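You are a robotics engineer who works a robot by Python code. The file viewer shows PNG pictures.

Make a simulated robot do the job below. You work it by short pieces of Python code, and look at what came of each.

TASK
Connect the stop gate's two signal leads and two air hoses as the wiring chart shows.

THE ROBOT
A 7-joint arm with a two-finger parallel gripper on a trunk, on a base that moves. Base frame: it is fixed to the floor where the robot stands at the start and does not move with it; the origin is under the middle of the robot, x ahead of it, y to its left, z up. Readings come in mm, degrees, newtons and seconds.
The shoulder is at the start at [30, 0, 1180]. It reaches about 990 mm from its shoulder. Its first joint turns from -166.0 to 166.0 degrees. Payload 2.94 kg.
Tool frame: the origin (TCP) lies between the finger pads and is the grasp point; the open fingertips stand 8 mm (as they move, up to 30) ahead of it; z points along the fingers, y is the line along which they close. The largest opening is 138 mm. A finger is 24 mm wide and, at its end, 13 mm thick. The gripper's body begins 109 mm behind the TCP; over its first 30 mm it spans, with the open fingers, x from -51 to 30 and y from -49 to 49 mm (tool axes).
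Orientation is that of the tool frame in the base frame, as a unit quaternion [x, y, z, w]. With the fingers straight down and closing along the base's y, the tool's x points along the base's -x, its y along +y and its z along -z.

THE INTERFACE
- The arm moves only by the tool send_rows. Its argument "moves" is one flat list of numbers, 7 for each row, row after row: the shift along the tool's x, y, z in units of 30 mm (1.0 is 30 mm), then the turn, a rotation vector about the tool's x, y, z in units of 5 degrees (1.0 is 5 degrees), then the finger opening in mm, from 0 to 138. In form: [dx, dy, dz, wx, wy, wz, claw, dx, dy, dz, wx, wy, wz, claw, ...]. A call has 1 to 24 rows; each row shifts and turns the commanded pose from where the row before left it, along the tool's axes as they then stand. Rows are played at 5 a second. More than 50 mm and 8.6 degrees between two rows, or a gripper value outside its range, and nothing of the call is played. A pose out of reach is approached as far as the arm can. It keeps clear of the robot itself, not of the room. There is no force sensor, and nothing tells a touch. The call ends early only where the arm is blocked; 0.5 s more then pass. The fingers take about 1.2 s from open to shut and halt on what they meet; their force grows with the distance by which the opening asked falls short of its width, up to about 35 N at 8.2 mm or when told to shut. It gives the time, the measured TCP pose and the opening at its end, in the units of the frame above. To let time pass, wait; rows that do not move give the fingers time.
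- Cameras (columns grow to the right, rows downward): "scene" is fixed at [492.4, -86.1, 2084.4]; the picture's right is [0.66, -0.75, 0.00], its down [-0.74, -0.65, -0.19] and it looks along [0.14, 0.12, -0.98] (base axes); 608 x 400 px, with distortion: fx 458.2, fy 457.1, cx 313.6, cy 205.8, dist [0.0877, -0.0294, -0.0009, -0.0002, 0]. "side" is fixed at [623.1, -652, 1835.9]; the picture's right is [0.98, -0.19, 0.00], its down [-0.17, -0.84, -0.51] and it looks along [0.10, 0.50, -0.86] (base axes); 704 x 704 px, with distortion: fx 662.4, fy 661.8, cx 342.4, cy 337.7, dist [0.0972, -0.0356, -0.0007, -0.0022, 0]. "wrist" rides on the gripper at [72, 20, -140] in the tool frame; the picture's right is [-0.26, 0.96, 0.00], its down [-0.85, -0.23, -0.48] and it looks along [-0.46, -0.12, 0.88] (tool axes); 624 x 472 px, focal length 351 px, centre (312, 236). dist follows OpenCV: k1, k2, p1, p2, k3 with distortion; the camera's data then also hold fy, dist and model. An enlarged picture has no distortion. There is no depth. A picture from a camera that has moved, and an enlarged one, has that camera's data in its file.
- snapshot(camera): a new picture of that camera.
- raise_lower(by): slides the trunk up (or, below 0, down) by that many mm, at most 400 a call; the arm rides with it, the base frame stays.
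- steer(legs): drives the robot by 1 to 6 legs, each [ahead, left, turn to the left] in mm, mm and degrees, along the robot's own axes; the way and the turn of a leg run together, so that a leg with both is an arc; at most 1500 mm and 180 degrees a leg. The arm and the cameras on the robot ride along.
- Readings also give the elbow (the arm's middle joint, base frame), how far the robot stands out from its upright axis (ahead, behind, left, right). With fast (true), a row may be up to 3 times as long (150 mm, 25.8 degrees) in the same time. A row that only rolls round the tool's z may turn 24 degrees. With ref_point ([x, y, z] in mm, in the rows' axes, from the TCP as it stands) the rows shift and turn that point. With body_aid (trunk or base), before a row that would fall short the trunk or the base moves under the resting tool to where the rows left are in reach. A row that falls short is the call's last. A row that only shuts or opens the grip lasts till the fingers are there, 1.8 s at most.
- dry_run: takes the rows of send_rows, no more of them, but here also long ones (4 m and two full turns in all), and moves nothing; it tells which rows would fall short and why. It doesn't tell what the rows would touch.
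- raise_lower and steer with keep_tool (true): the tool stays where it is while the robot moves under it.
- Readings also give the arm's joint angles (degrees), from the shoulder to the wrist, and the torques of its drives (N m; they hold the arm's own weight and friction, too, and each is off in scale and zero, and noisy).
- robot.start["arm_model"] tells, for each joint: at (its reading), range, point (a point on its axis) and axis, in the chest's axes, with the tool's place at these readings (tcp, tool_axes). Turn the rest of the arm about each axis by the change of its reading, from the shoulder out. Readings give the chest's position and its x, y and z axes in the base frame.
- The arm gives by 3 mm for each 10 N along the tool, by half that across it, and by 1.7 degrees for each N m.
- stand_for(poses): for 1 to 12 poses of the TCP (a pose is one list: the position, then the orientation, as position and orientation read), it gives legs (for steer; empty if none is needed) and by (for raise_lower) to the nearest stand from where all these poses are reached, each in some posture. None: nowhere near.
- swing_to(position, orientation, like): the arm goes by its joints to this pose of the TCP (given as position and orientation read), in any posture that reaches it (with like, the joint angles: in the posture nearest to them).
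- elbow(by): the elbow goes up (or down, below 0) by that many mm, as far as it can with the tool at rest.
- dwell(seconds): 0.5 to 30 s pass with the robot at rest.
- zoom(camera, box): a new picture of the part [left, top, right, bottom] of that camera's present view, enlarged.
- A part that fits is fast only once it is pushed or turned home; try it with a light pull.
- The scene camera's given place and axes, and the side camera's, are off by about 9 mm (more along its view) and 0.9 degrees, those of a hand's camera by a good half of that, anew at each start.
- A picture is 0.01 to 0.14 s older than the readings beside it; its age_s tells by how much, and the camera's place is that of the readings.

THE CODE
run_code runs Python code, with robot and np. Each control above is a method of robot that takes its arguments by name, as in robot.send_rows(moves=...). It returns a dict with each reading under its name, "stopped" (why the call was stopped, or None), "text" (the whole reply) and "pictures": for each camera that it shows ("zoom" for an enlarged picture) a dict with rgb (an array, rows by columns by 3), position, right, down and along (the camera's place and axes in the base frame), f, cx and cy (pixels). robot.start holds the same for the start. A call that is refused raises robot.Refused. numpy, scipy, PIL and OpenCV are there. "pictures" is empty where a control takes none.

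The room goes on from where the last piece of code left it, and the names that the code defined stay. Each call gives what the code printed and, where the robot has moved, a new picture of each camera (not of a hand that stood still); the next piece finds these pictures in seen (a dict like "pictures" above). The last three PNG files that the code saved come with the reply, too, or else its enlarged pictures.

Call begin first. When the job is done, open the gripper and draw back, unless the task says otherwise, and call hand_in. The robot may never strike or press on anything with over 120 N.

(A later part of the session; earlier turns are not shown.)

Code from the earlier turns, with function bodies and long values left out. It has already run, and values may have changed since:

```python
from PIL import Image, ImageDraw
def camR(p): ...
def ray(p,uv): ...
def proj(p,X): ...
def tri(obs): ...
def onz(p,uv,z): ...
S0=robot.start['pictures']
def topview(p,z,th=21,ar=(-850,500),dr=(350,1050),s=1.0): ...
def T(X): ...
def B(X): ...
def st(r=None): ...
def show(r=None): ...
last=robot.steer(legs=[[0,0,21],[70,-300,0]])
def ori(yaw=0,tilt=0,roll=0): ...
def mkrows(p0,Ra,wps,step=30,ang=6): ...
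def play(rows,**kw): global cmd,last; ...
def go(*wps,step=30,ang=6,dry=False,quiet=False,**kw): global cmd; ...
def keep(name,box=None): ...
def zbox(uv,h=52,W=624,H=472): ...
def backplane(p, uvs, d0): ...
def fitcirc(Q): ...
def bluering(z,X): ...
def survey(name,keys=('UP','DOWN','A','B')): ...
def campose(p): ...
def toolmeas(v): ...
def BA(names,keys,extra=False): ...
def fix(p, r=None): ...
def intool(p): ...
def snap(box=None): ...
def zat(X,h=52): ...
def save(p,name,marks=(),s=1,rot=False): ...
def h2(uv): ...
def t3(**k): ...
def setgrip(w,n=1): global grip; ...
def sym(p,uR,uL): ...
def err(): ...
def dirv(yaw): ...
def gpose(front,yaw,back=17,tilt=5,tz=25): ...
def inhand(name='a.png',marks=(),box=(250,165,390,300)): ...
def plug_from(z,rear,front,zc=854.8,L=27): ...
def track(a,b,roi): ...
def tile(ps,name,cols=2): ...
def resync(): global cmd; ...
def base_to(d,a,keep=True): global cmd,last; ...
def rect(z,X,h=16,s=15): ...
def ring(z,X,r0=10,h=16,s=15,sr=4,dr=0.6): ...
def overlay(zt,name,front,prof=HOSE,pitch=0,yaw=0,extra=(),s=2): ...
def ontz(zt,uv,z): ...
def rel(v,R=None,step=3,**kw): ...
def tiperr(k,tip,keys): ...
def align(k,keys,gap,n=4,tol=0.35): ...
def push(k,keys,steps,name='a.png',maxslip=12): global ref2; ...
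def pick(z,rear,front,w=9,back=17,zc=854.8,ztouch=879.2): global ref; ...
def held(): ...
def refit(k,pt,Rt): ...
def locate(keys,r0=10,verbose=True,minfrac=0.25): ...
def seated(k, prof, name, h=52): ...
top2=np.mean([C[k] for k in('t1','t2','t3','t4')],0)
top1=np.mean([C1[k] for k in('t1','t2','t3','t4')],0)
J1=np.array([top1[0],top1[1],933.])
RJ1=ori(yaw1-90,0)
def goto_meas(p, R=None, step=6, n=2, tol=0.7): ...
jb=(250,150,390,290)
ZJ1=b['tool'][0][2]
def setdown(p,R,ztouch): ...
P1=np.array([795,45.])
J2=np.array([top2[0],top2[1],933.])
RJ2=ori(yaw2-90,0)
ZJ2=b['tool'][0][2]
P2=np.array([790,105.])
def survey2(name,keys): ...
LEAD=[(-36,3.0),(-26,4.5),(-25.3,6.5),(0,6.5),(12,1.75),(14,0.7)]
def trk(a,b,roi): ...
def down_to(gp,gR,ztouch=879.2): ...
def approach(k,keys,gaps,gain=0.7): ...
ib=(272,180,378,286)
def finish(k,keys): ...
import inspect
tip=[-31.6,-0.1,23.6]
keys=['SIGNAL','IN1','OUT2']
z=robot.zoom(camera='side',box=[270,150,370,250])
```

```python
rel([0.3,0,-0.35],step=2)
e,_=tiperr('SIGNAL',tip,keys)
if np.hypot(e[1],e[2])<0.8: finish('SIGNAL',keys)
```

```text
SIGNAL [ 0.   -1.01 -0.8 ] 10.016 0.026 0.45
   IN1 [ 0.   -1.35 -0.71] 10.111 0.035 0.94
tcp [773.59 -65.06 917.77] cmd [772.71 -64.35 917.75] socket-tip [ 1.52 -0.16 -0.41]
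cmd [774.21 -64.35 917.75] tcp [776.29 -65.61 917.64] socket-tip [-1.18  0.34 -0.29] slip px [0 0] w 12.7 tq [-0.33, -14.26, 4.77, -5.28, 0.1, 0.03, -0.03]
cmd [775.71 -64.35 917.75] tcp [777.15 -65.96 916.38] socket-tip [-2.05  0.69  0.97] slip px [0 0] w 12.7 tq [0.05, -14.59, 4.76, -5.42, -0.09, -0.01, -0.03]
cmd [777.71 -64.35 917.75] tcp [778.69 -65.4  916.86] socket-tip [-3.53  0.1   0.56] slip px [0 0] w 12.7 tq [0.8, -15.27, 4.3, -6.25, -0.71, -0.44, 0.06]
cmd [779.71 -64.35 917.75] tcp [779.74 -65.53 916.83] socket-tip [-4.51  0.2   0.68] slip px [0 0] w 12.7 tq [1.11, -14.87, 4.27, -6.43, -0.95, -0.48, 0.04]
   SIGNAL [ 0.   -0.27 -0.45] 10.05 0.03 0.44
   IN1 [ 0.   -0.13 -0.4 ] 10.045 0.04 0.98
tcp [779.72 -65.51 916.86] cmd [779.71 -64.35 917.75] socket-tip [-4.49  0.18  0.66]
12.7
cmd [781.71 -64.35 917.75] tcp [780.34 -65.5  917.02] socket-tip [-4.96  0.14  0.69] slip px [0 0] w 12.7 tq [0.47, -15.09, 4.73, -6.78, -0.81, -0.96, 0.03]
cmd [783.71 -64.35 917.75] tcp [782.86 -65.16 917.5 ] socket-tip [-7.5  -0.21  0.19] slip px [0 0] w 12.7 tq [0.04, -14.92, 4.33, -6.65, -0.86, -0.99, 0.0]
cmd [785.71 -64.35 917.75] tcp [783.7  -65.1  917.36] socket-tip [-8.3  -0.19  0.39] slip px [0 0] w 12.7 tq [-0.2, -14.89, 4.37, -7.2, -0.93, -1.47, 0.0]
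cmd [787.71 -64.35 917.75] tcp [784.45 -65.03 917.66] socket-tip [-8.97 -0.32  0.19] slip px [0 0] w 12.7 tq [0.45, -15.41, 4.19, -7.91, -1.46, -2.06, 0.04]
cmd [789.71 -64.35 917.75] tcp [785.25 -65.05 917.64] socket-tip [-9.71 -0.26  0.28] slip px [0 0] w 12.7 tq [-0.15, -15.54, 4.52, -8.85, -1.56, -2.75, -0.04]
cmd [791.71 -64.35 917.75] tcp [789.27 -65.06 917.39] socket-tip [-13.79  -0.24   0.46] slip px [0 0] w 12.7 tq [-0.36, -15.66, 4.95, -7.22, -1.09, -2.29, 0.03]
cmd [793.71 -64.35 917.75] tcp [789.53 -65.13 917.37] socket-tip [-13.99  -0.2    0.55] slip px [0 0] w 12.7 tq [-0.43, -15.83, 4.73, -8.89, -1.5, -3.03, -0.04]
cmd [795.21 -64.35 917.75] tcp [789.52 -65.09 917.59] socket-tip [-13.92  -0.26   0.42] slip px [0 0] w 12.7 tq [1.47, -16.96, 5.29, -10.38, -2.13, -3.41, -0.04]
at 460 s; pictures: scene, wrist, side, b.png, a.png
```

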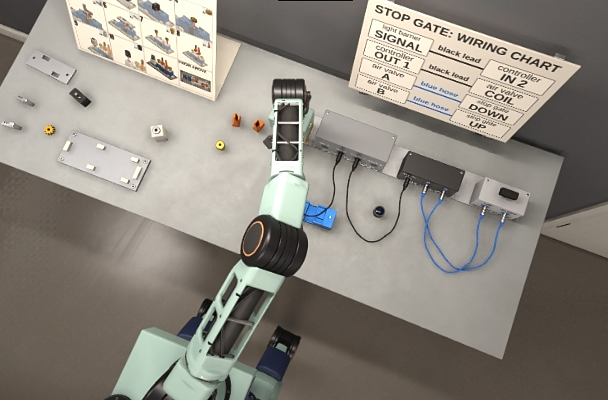

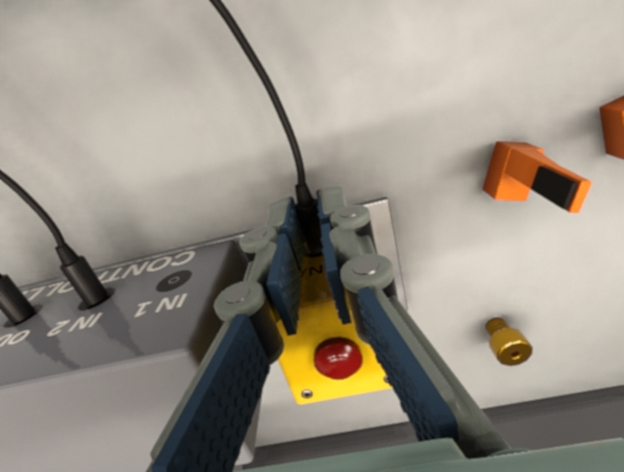

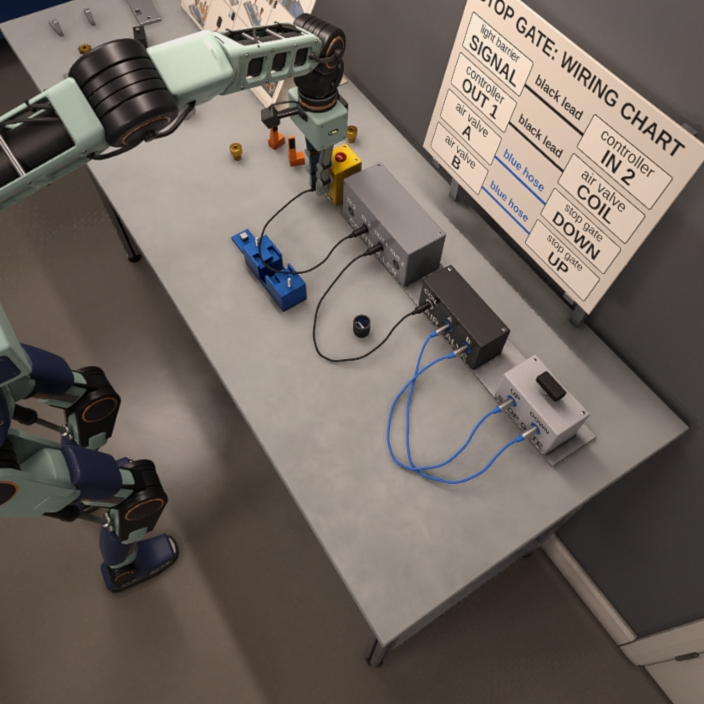

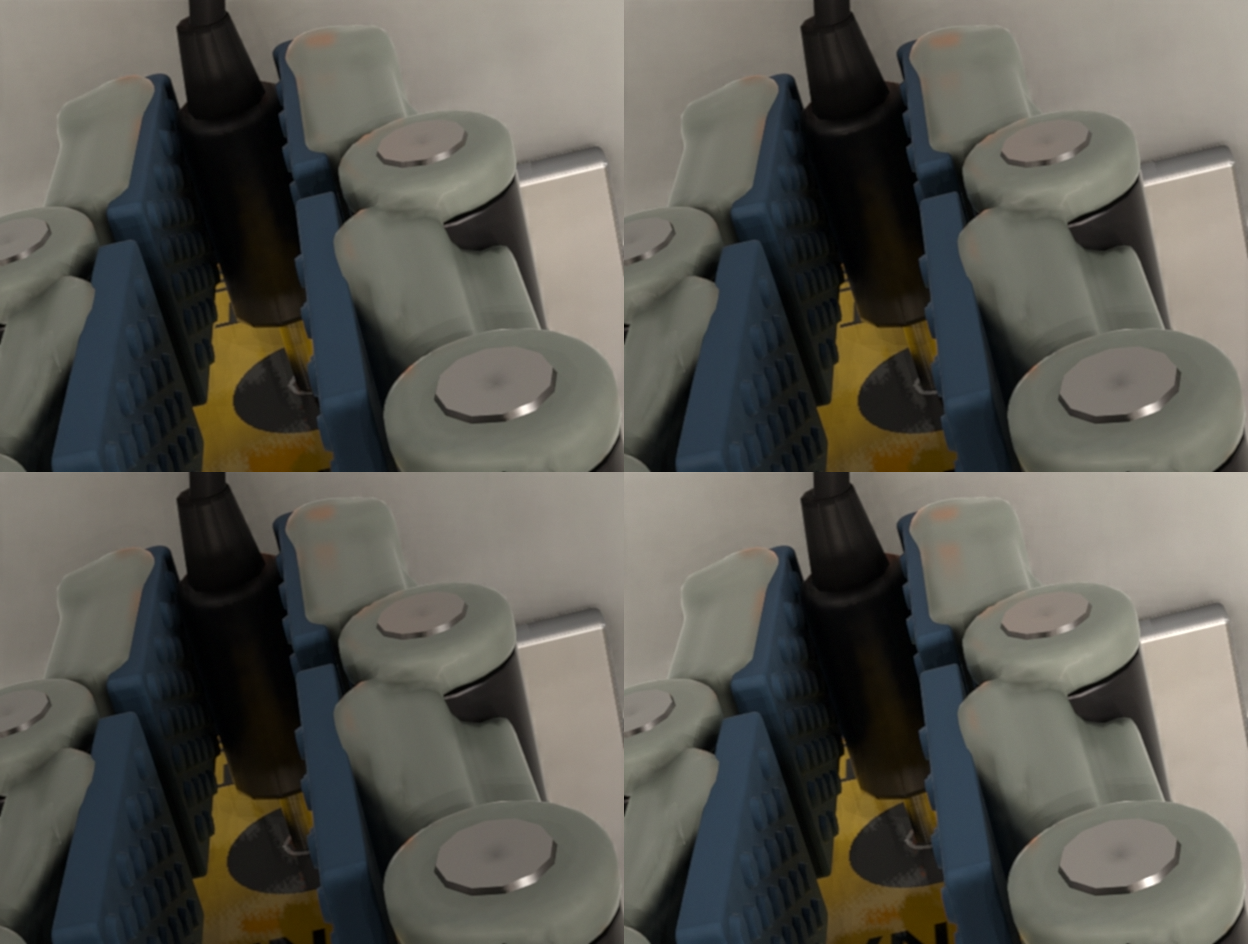

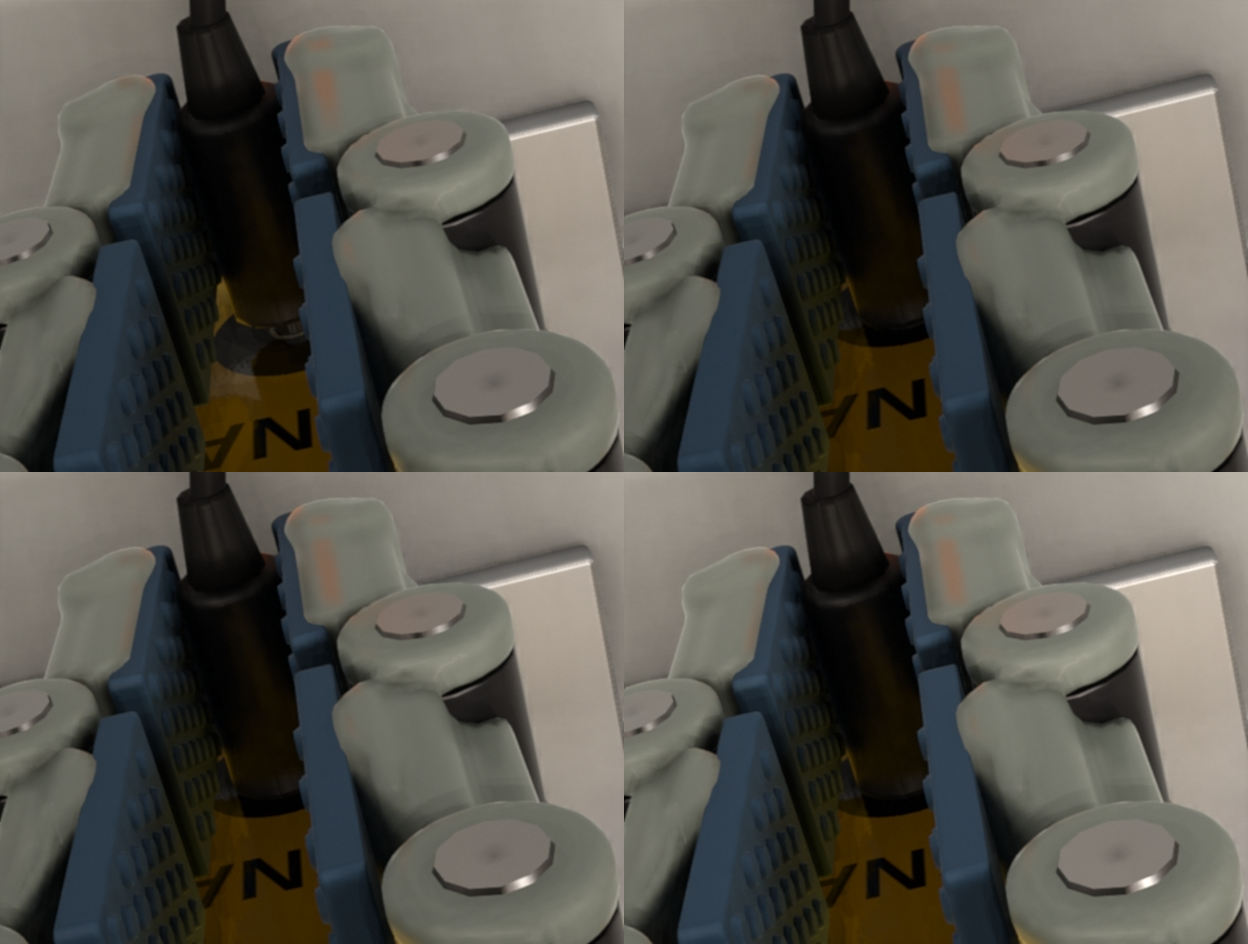

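```python
push('SIGNAL',keys,[-7.4,-2.7,2.7],maxslip=30,name='c.png')
e,_=tiperr('SIGNAL',tip,keys)
if e[0]<-13.3:
    setgrip(25,2); rel([-6,0,0]); rel([-10,0,60],step=12); setgrip(44); seated('SIGNAL',LEAD,'b.png')
```

```text
cmd [787.81 -64.35 917.75] tcp [789.33 -65.16 917.17] socket-tip [-14.02  -0.19   0.45] slip px [0 0] w 12.7 tq [0.7, -15.23, 4.99, -5.46, -0.23, -0.16, 0.05]
cmd [785.11 -64.35 917.75] tcp [789.17 -65.12 916.92] socket-tip [-14.05  -0.21   0.45] slip px [0 0] w 12.7 tq [0.21, -14.41, 4.21, -3.27, 0.69, 1.47, 0.07]
cmd [787.81 -64.35 917.75] tcp [789.22 -65.22 917.2 ] socket-tip [-13.94  -0.18   0.39] slip px [0 0] w 12.7 tq [-0.06, -14.64, 4.37, -5.04, -0.02, 0.18, -0.01]
   SIGNAL [ 0.   -0.62 -1.33] 9.666 0.079 0.3
   IN1 [ 0.   -0.88 -1.68] 10.124 0.04 0.98
tcp [789.24 -65.19 917.19] cmd [787.81 -64.35 917.75] socket-tip [-13.95  -0.21   0.4 ]
SIGNAL [ 0.   -0.41 -2.05] 10.129500925265083 0.09510617439932623 0.7416666666666667
at 466 s; pictures: scene, wrist, side, c.png, b.png
```

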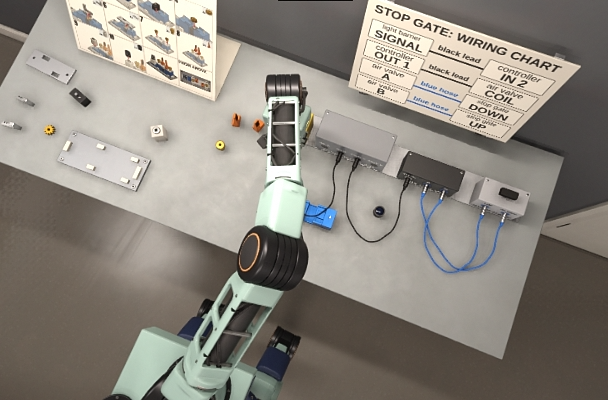

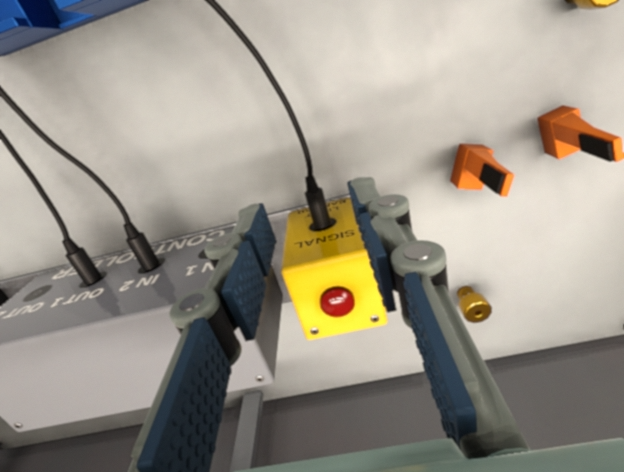

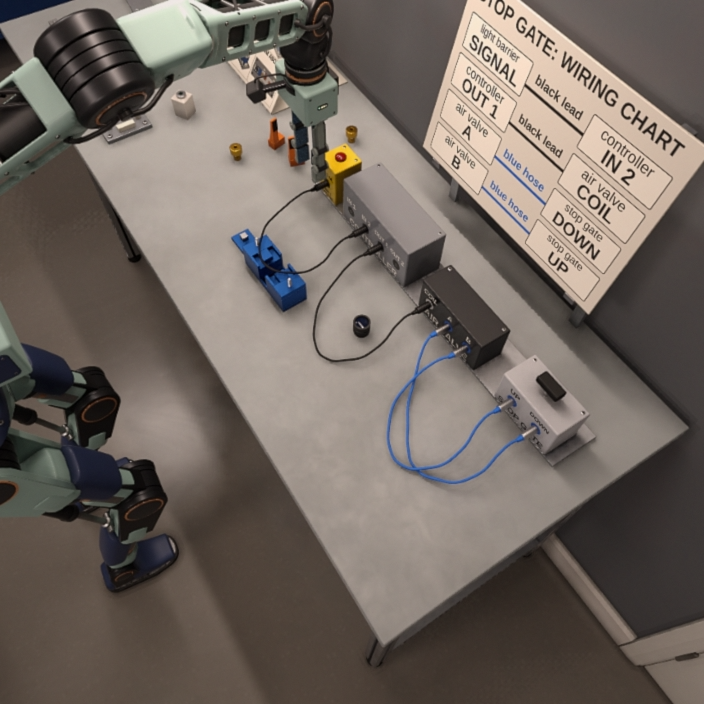

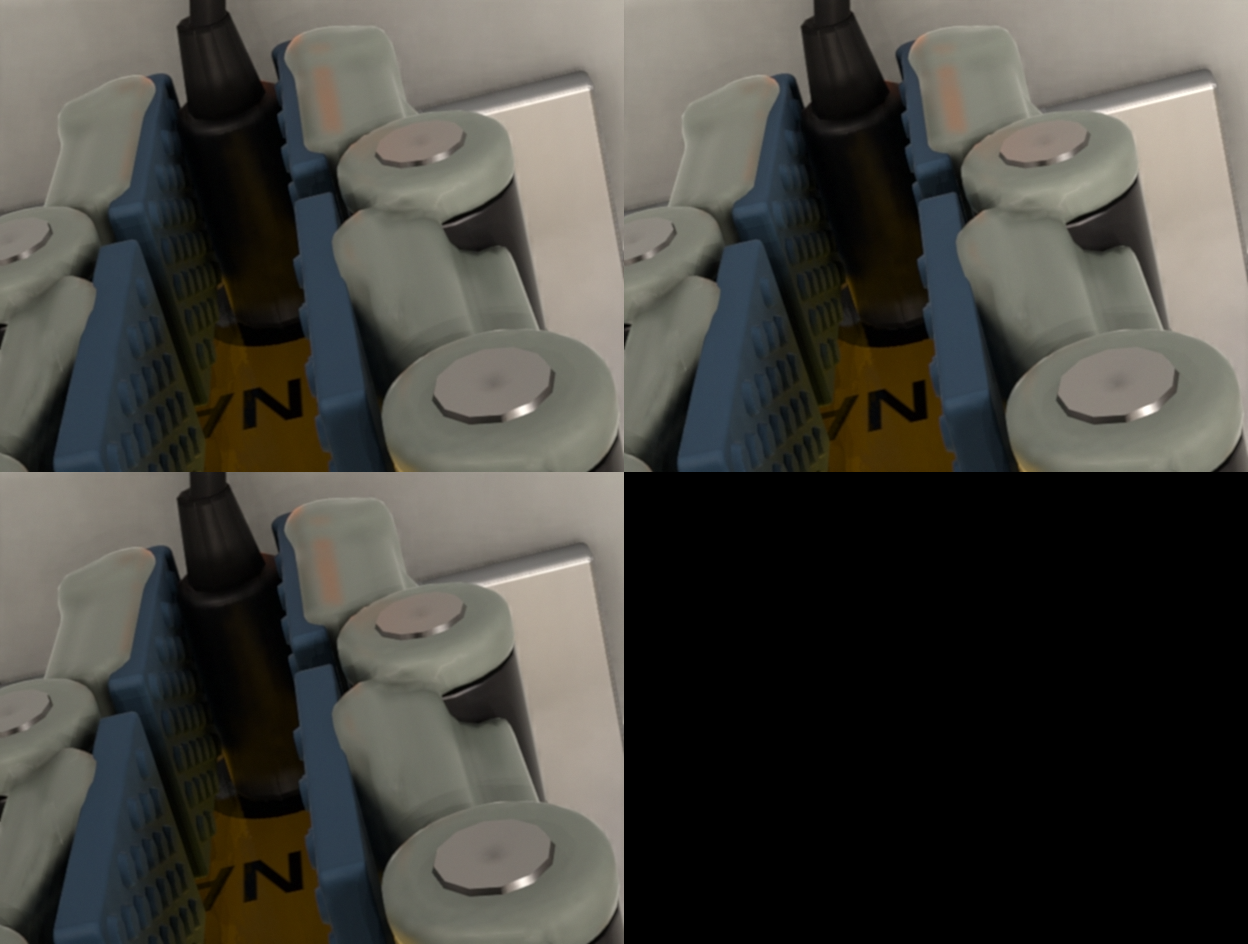

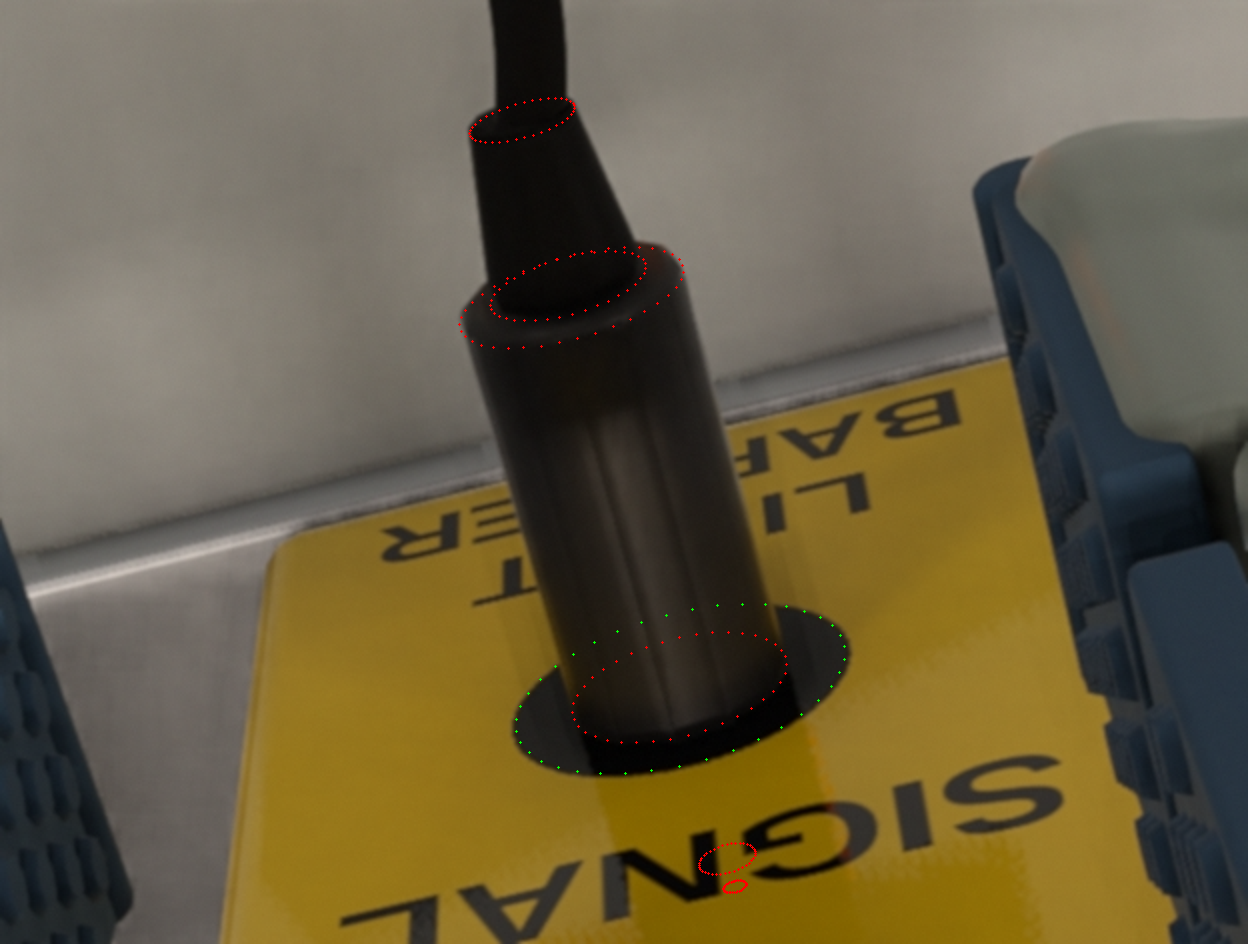

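```python
go((np.array([765,-70,1030]),ori(0)),(np.array([745,-150,1060]),ori(0)),step=20)
setgrip(100,2)
print('J1',J1,'J2',J2,'P1',P1,'P2',P2,top1,top2,ZJ1,ZJ2)
p=snap()
save(p,'a.png',[],2)
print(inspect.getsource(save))
z=robot.zoom(camera='side',box=[230,140,410,320]);save(z['pictures']['zoom'],'b.png',[],1)
print(type(S0), S0.keys())
im=Image.fromarray(S0['side']['rgb']).crop((230,140,410,320)).resize((704,704),Image.BICUBIC);im.save('c.png')
```

```text
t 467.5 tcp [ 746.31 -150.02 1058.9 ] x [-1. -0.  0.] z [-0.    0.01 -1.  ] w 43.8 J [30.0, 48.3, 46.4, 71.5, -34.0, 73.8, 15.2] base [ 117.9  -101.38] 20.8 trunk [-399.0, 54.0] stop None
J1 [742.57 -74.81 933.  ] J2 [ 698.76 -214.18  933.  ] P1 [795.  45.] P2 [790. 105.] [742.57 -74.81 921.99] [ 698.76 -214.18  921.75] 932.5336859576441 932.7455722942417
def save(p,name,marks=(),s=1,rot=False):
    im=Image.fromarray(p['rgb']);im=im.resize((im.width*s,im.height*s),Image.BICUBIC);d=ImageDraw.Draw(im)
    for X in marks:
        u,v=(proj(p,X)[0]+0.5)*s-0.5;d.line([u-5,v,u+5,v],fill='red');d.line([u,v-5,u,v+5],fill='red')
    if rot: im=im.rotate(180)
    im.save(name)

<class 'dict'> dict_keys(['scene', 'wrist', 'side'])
at 468 s; pictures: scene, wrist, side, a.png, b.png, c.png
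```

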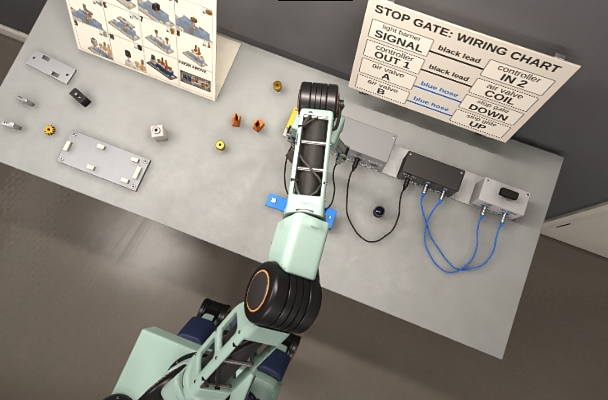

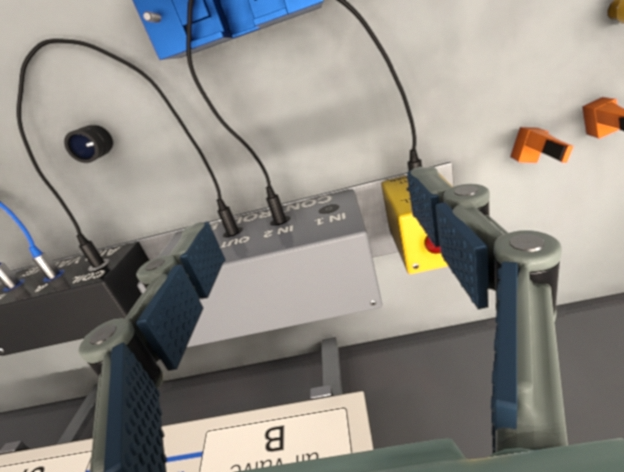

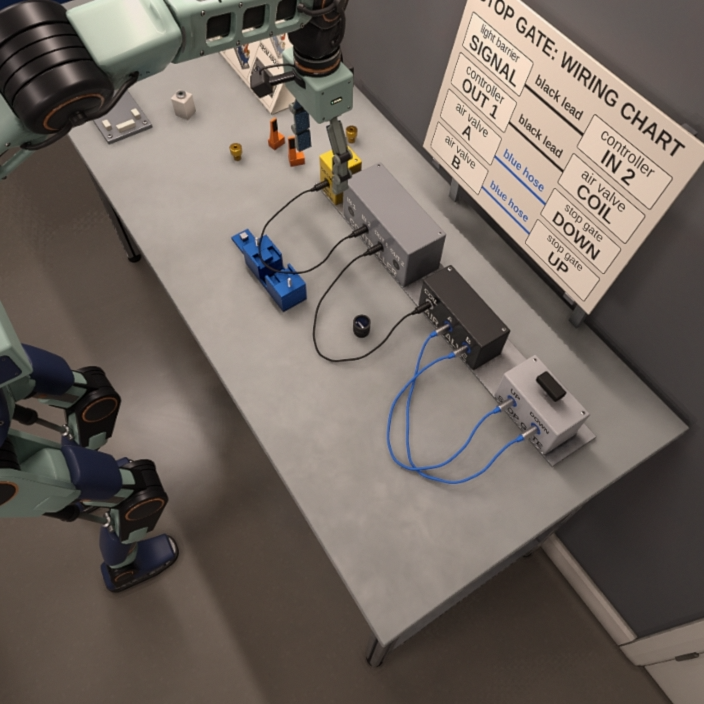

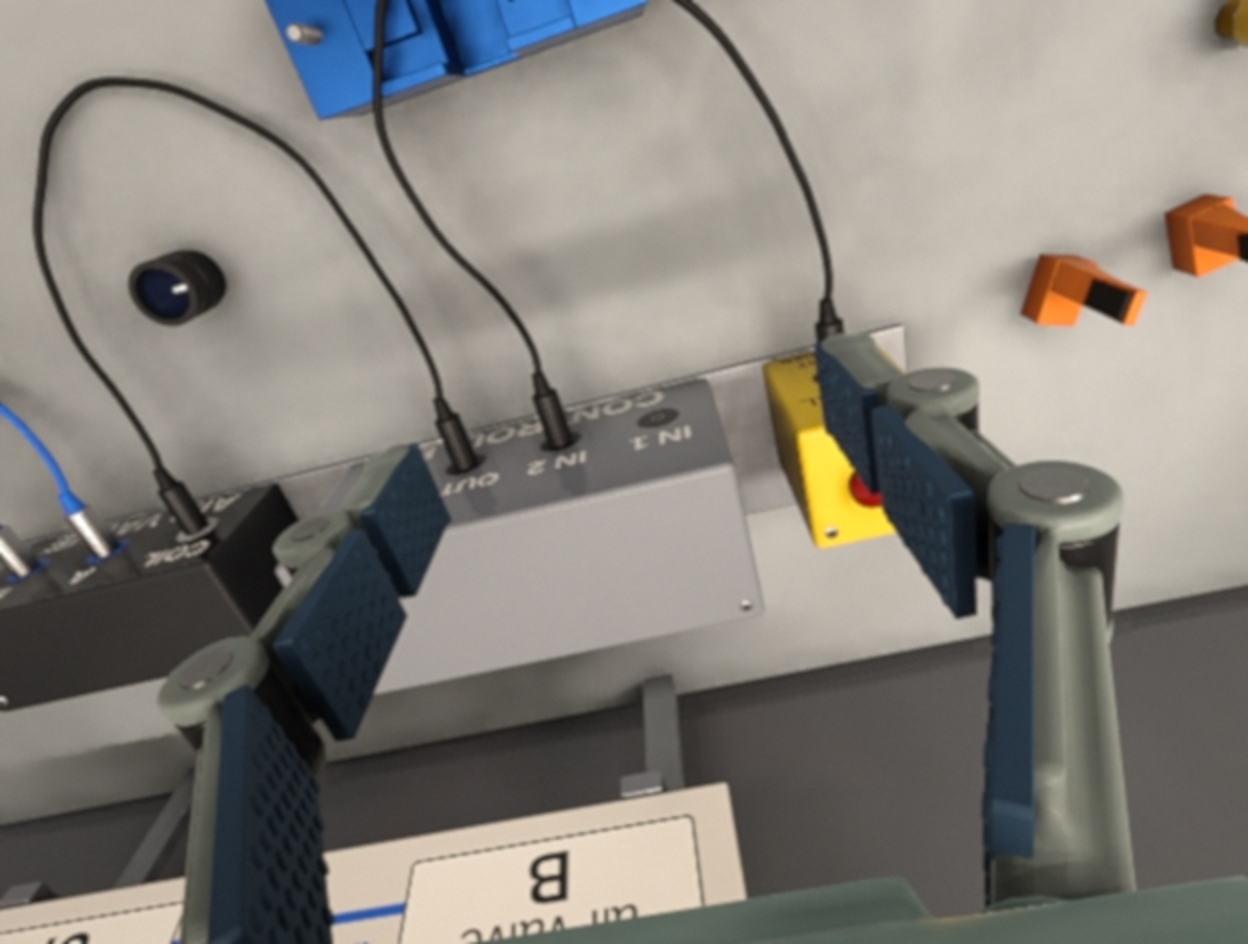

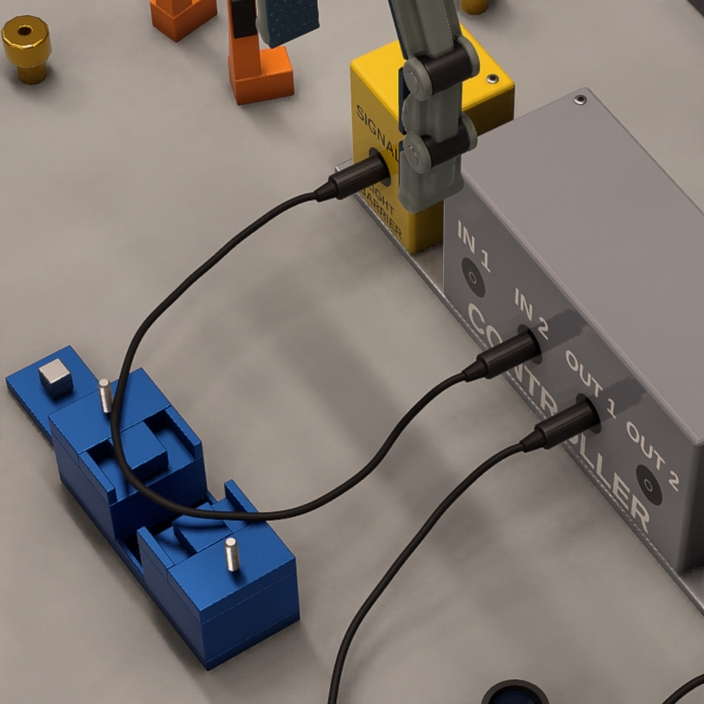

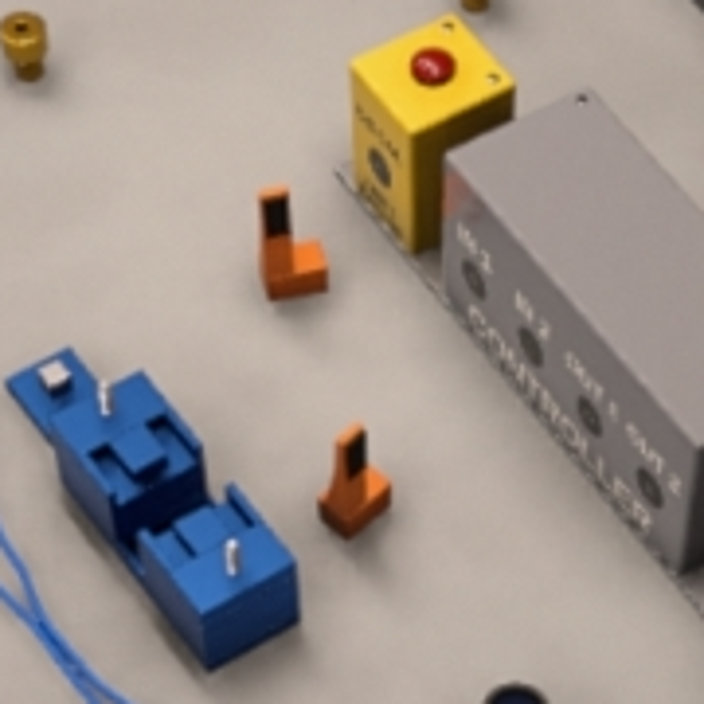

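```python
V=[p]
go((np.array([700,-70,1060]),ori(0)),step=25,quiet=True);V.append(snap())
go((np.array([700,-260,1060]),ori(0)),step=25,quiet=True);V.append(snap())
from scipy.ndimage import map_coordinates, gaussian_filter
G=[gaussian_filter(v['rgb'].astype(float).max(2),0.7) for v in V]
def dark(X):
    o=[]
    for v,g in zip(V,G):
        uv=proj(v,X);o.append(map_coordinates(g,[uv[:,1],uv[:,0]],order=1,cval=255))
    return np.array(o)
paths={}
for nm,(lo,hi) in dict(sig=(-125,-50),in2=(-238,-170),out1=(-300,-238)).items():
    P=[]
    for d in range(660,765,10):
        A,Z=np.meshgrid(np.arange(lo,hi,0.5),np.arange(850,915,0.5));X=np.c_[np.full(A.size,d),A.ravel(),Z.ravel()]
        s=dark(X);k=np.argmin((s**2).sum(0));P.append(X[k]);print(nm,X[k],s[:,k].round())
    paths[nm]=np.array(P)
allp=np.vstack(list(paths.values()))
save(V[1],'a.png',allp,2);save(V[2],'b.png',allp,2)
```

```text
sig [660.  -94.  895.5] [54. 55. 45.]
sig [670. -88. 894.] [55. 50. 46.]
sig [680. -83. 892.] [58. 42. 47.]
sig [690.  -78.5 891. ] [59. 46. 51.]
sig [700.  -74.5 890.5] [57. 63. 55.]
sig [710.  -71.5 891. ] [57. 71. 59.]
sig [720.  -68.5 891. ] [59. 81. 61.]
sig [730.  -66.5 892.5] [59. 81. 62.]
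sig [740.  -65.  893.5] [62. 81. 62.]
sig [750.  -64.  895.5] [64. 82. 67.]
sig [760. -64. 895.] [71. 74. 61.]
in2 [ 660.  -222.5  899. ] [56. 52. 53.]
in2 [ 670.  -223.5  898. ] [62. 51. 52.]
in2 [ 680. -223.  895.] [61. 61. 50.]
in2 [ 690. -221.  895.] [65. 58. 53.]
in2 [ 700. -219.  893.] [60. 60. 57.]
in2 [ 710.  -215.5  891.5] [62. 68. 62.]
in2 [ 720.  -210.5  890.5] [61. 69. 70.]
in2 [ 730.  -205.   890.5] [51. 73. 76.]
in2 [ 740.  -200.5  892. ] [56. 77. 73.]
in2 [ 750.  -197.5  891.5] [ 60. 105.  77.]
in2 [ 760.  -195.5  893.5] [70. 64. 71.]
out1 [ 660.  -273.5  863. ] [56. 55. 52.]
out1 [ 670.  -267.5  867.5] [65. 56. 48.]
out1 [ 680.  -263.5  871. ] [67. 56. 47.]
out1 [ 690.  -260.   873.5] [60. 63. 50.]
out1 [ 700. -257.  876.] [62. 62. 59.]
out1 [ 710.  -253.   880.5] [65. 64. 68.]
out1 [ 720. -250.  883.] [64. 74. 68.]
out1 [ 730. -247.  886.] [59. 70. 76.]
out1 [ 740.  -245.   888.5] [57. 79. 79.]
out1 [ 750.  -243.   891.5] [70. 78. 82.]
out1 [ 760.  -242.5  893. ] [67. 75. 78.]
at 472 s; pictures: scene, wrist, side, a.png, b.png
```

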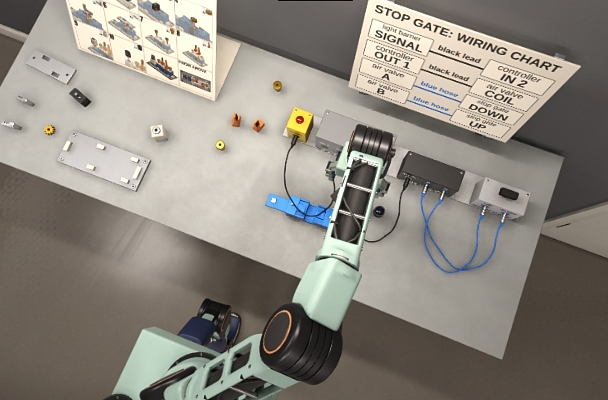

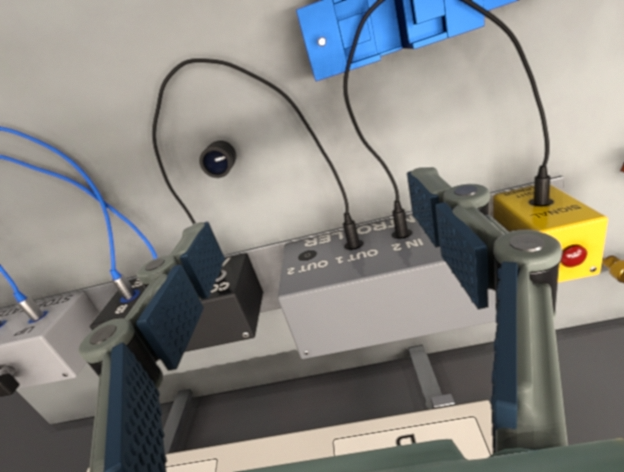

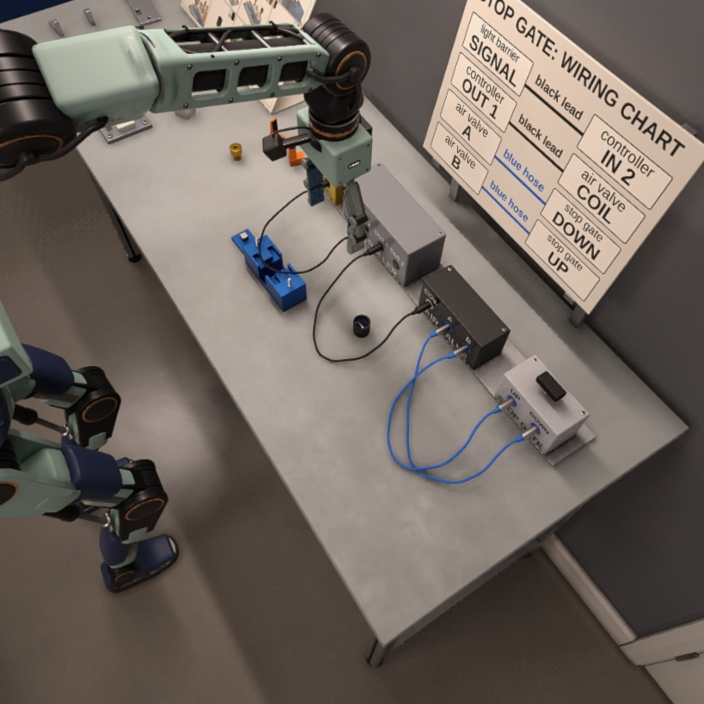

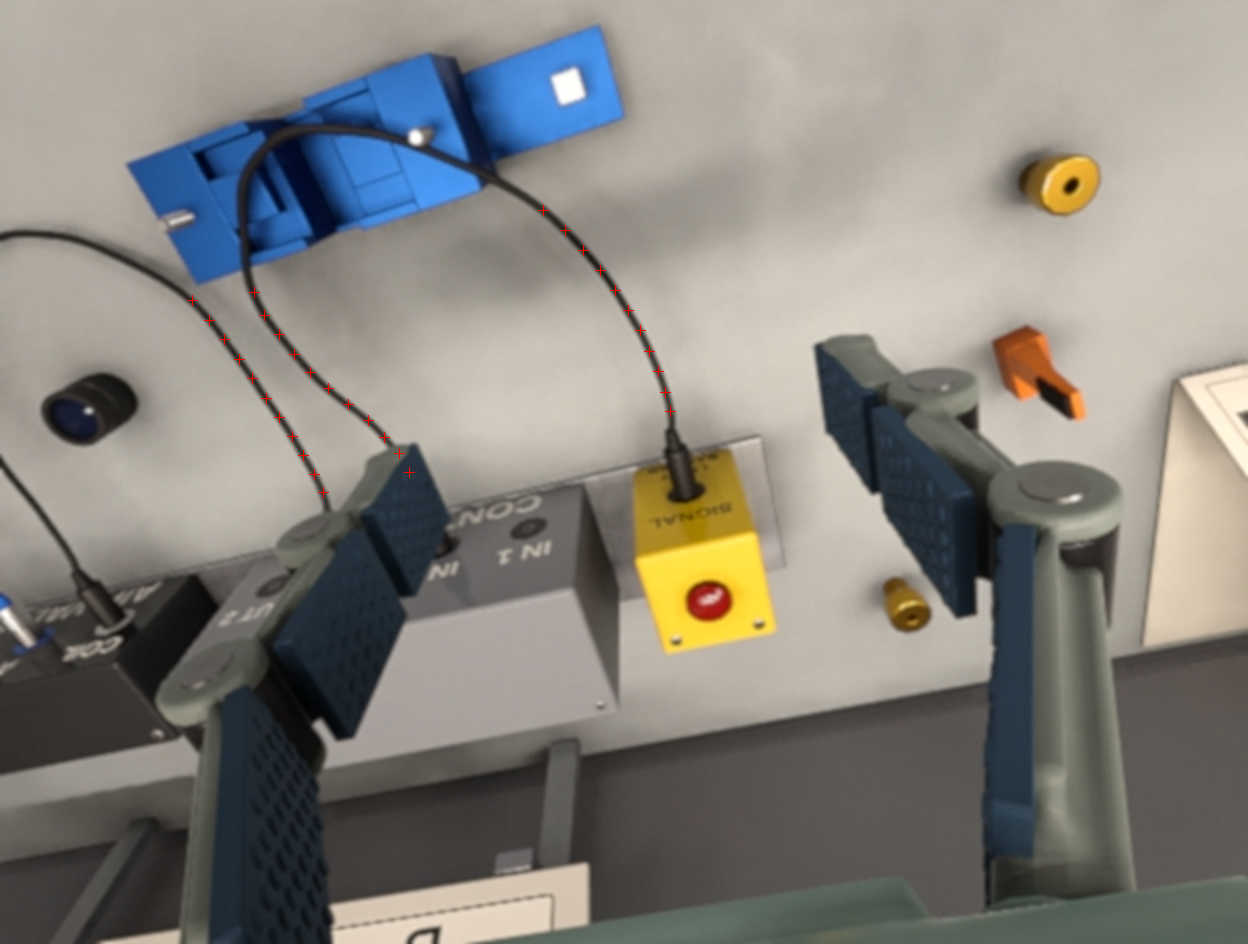

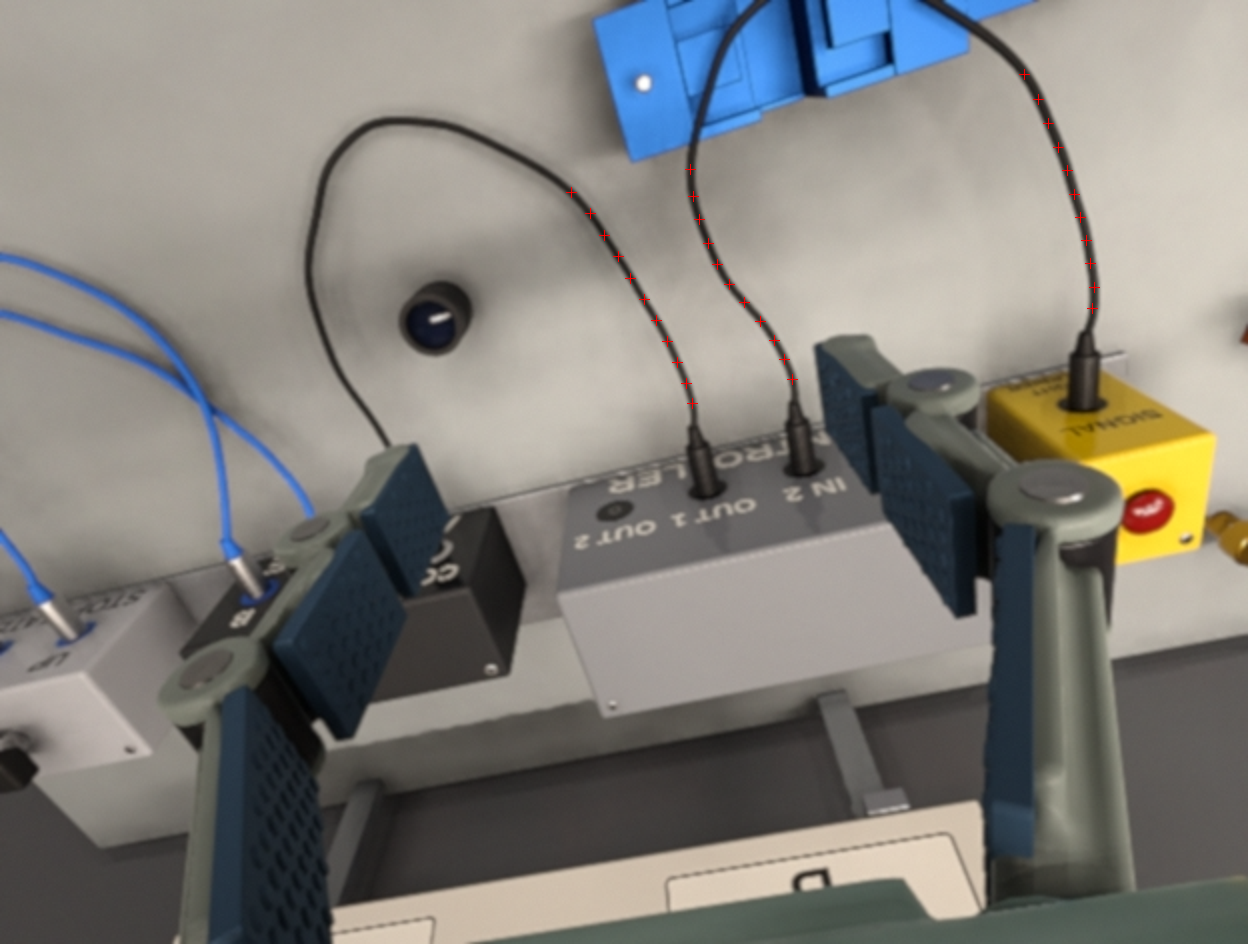

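```python
setgrip(28,2)
go((np.array([740,0,1050]),ori(-40)),(np.array([790,105.5,1020]),RJ2),(np.array([790,105.5,933]),RJ2),(np.array([790,105.5,1020]),RJ2),(np.array([699,-188,1020]),RJ2),(np.array([699,-188,933]),RJ2),(np.array([699,-188,1020]),RJ2),(np.array([795.5,45,1020]),RJ1),(np.array([795.5,45,933]),RJ1),(np.array([795.5,45,1020]),RJ1),(np.array([742,-100,1020]),RJ1),(np.array([742,-100,933]),RJ1),dry=True)
print(jb)
```

```text
every row is in reach
(250, 150, 390, 290)
at 473 s; pictures: scene, wrist, side
```

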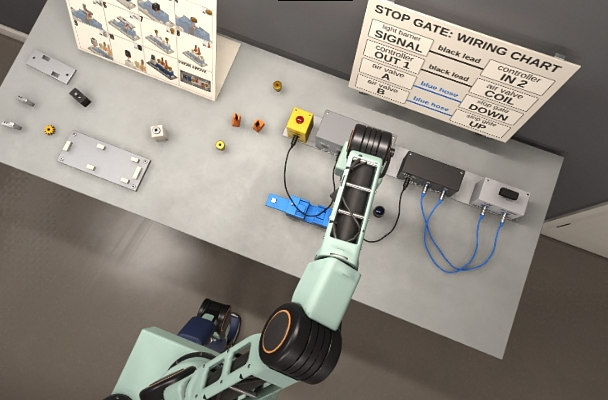

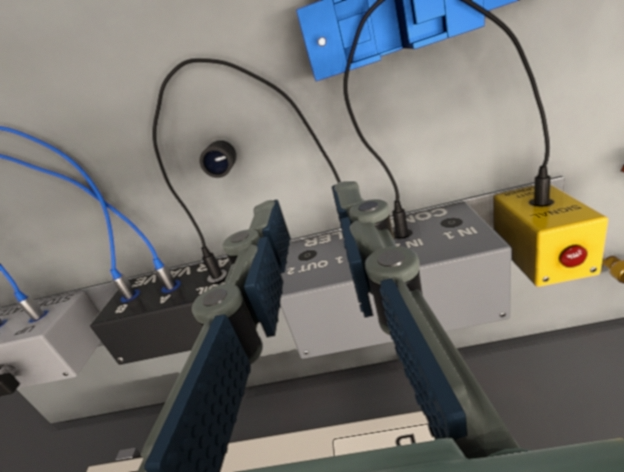

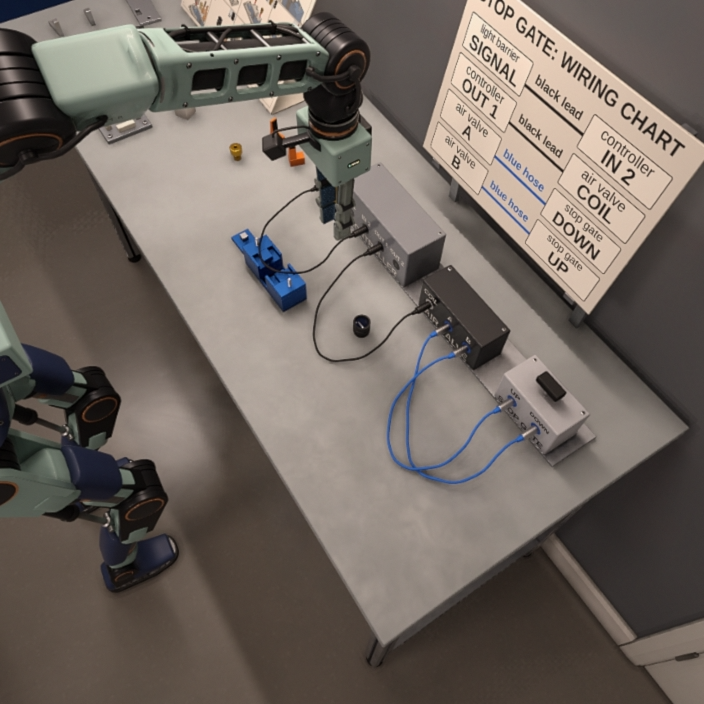

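```python
go((np.array([735,-20,1045]),ori(-50)),(np.array([770,80,1020]),RJ2),(np.array([789,105.5,1000]),RJ2),(np.array([789,105.5,965]),RJ2),step=22,ang=6)
goto_meas([790,105.5,965],RJ2)
z=snap((240,150,380,280));save(z,'a.png',[[790,105.5,922]],1)
```

```text
t 477.5 tcp [790.65 104.18 964.  ] x [-0.23  0.97  0.  ] z [-0.  0. -1.] w 27.6 J [-7.1, 63.8, 28.2, 48.2, -26.3, 72.7, 105.1] base [ 117.9  -101.38] 20.8 trunk [-399.0, 54.0] stop None
at [789.66 106.47 965.23] want [790.  105.5 965. ]
at 479 s; pictures: scene, wrist, side, a.png
```

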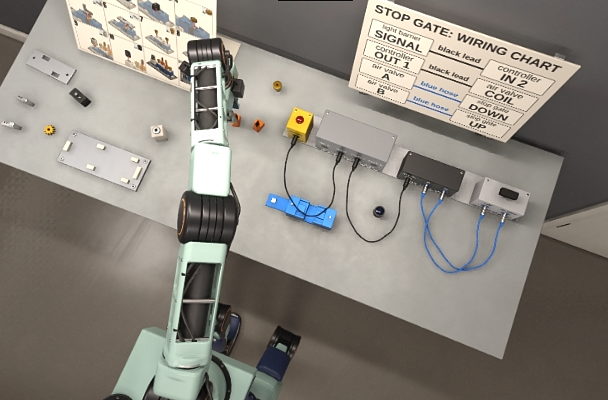

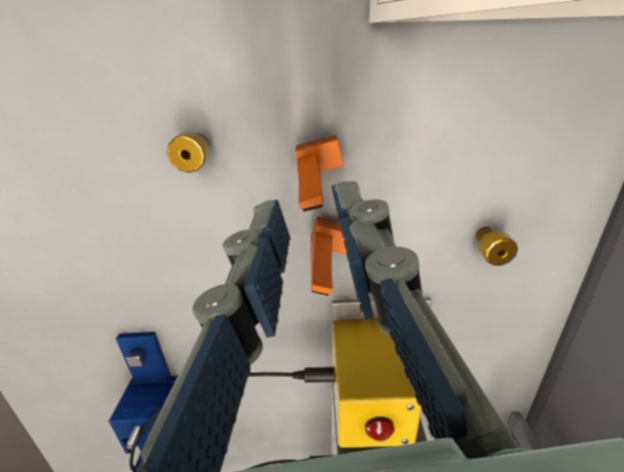

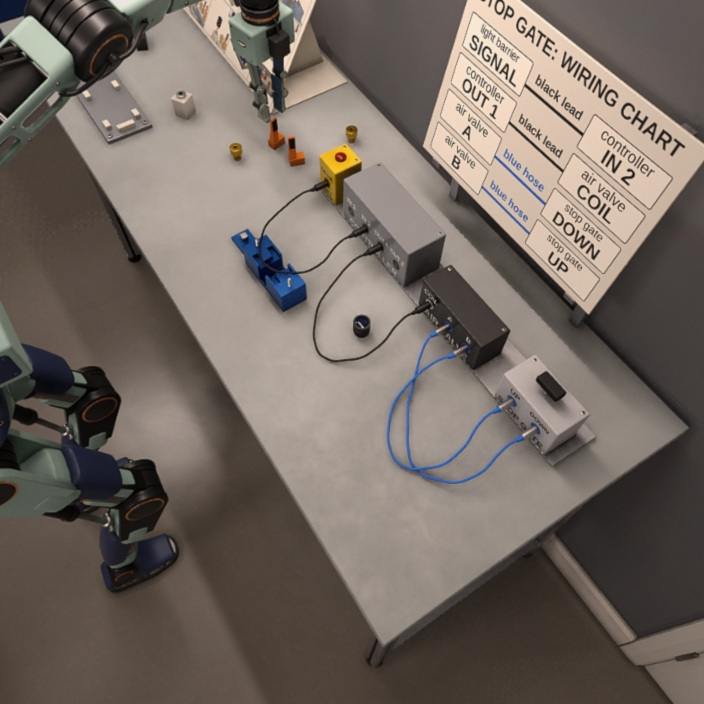

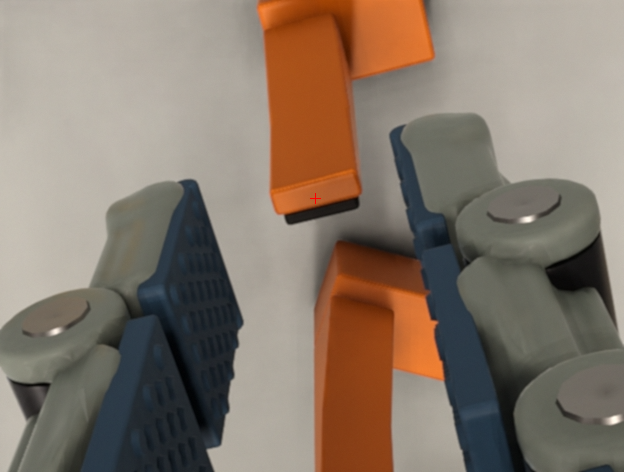

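```python
rel([0,0,-28],step=6)
goto_meas([790,105.5,933],RJ2,step=3)
a=snap(jb);print(setgrip(10,4));b=snap(jb);g2=b['tool'][0].copy();print(g2)
rel([0,0,10],step=3);c=snap(jb)
rel([-5,0,77],step=10);d=snap(jb);print(last['gripper_width'])
tile([a,b,c,d],'a.png')
```

```text
at [790.02 104.21 932.02] want [790.  105.5 933. ]
13.9
[789.98 104.12 931.97]
13.9
at 486 s; pictures: scene, wrist, side, a.png
```

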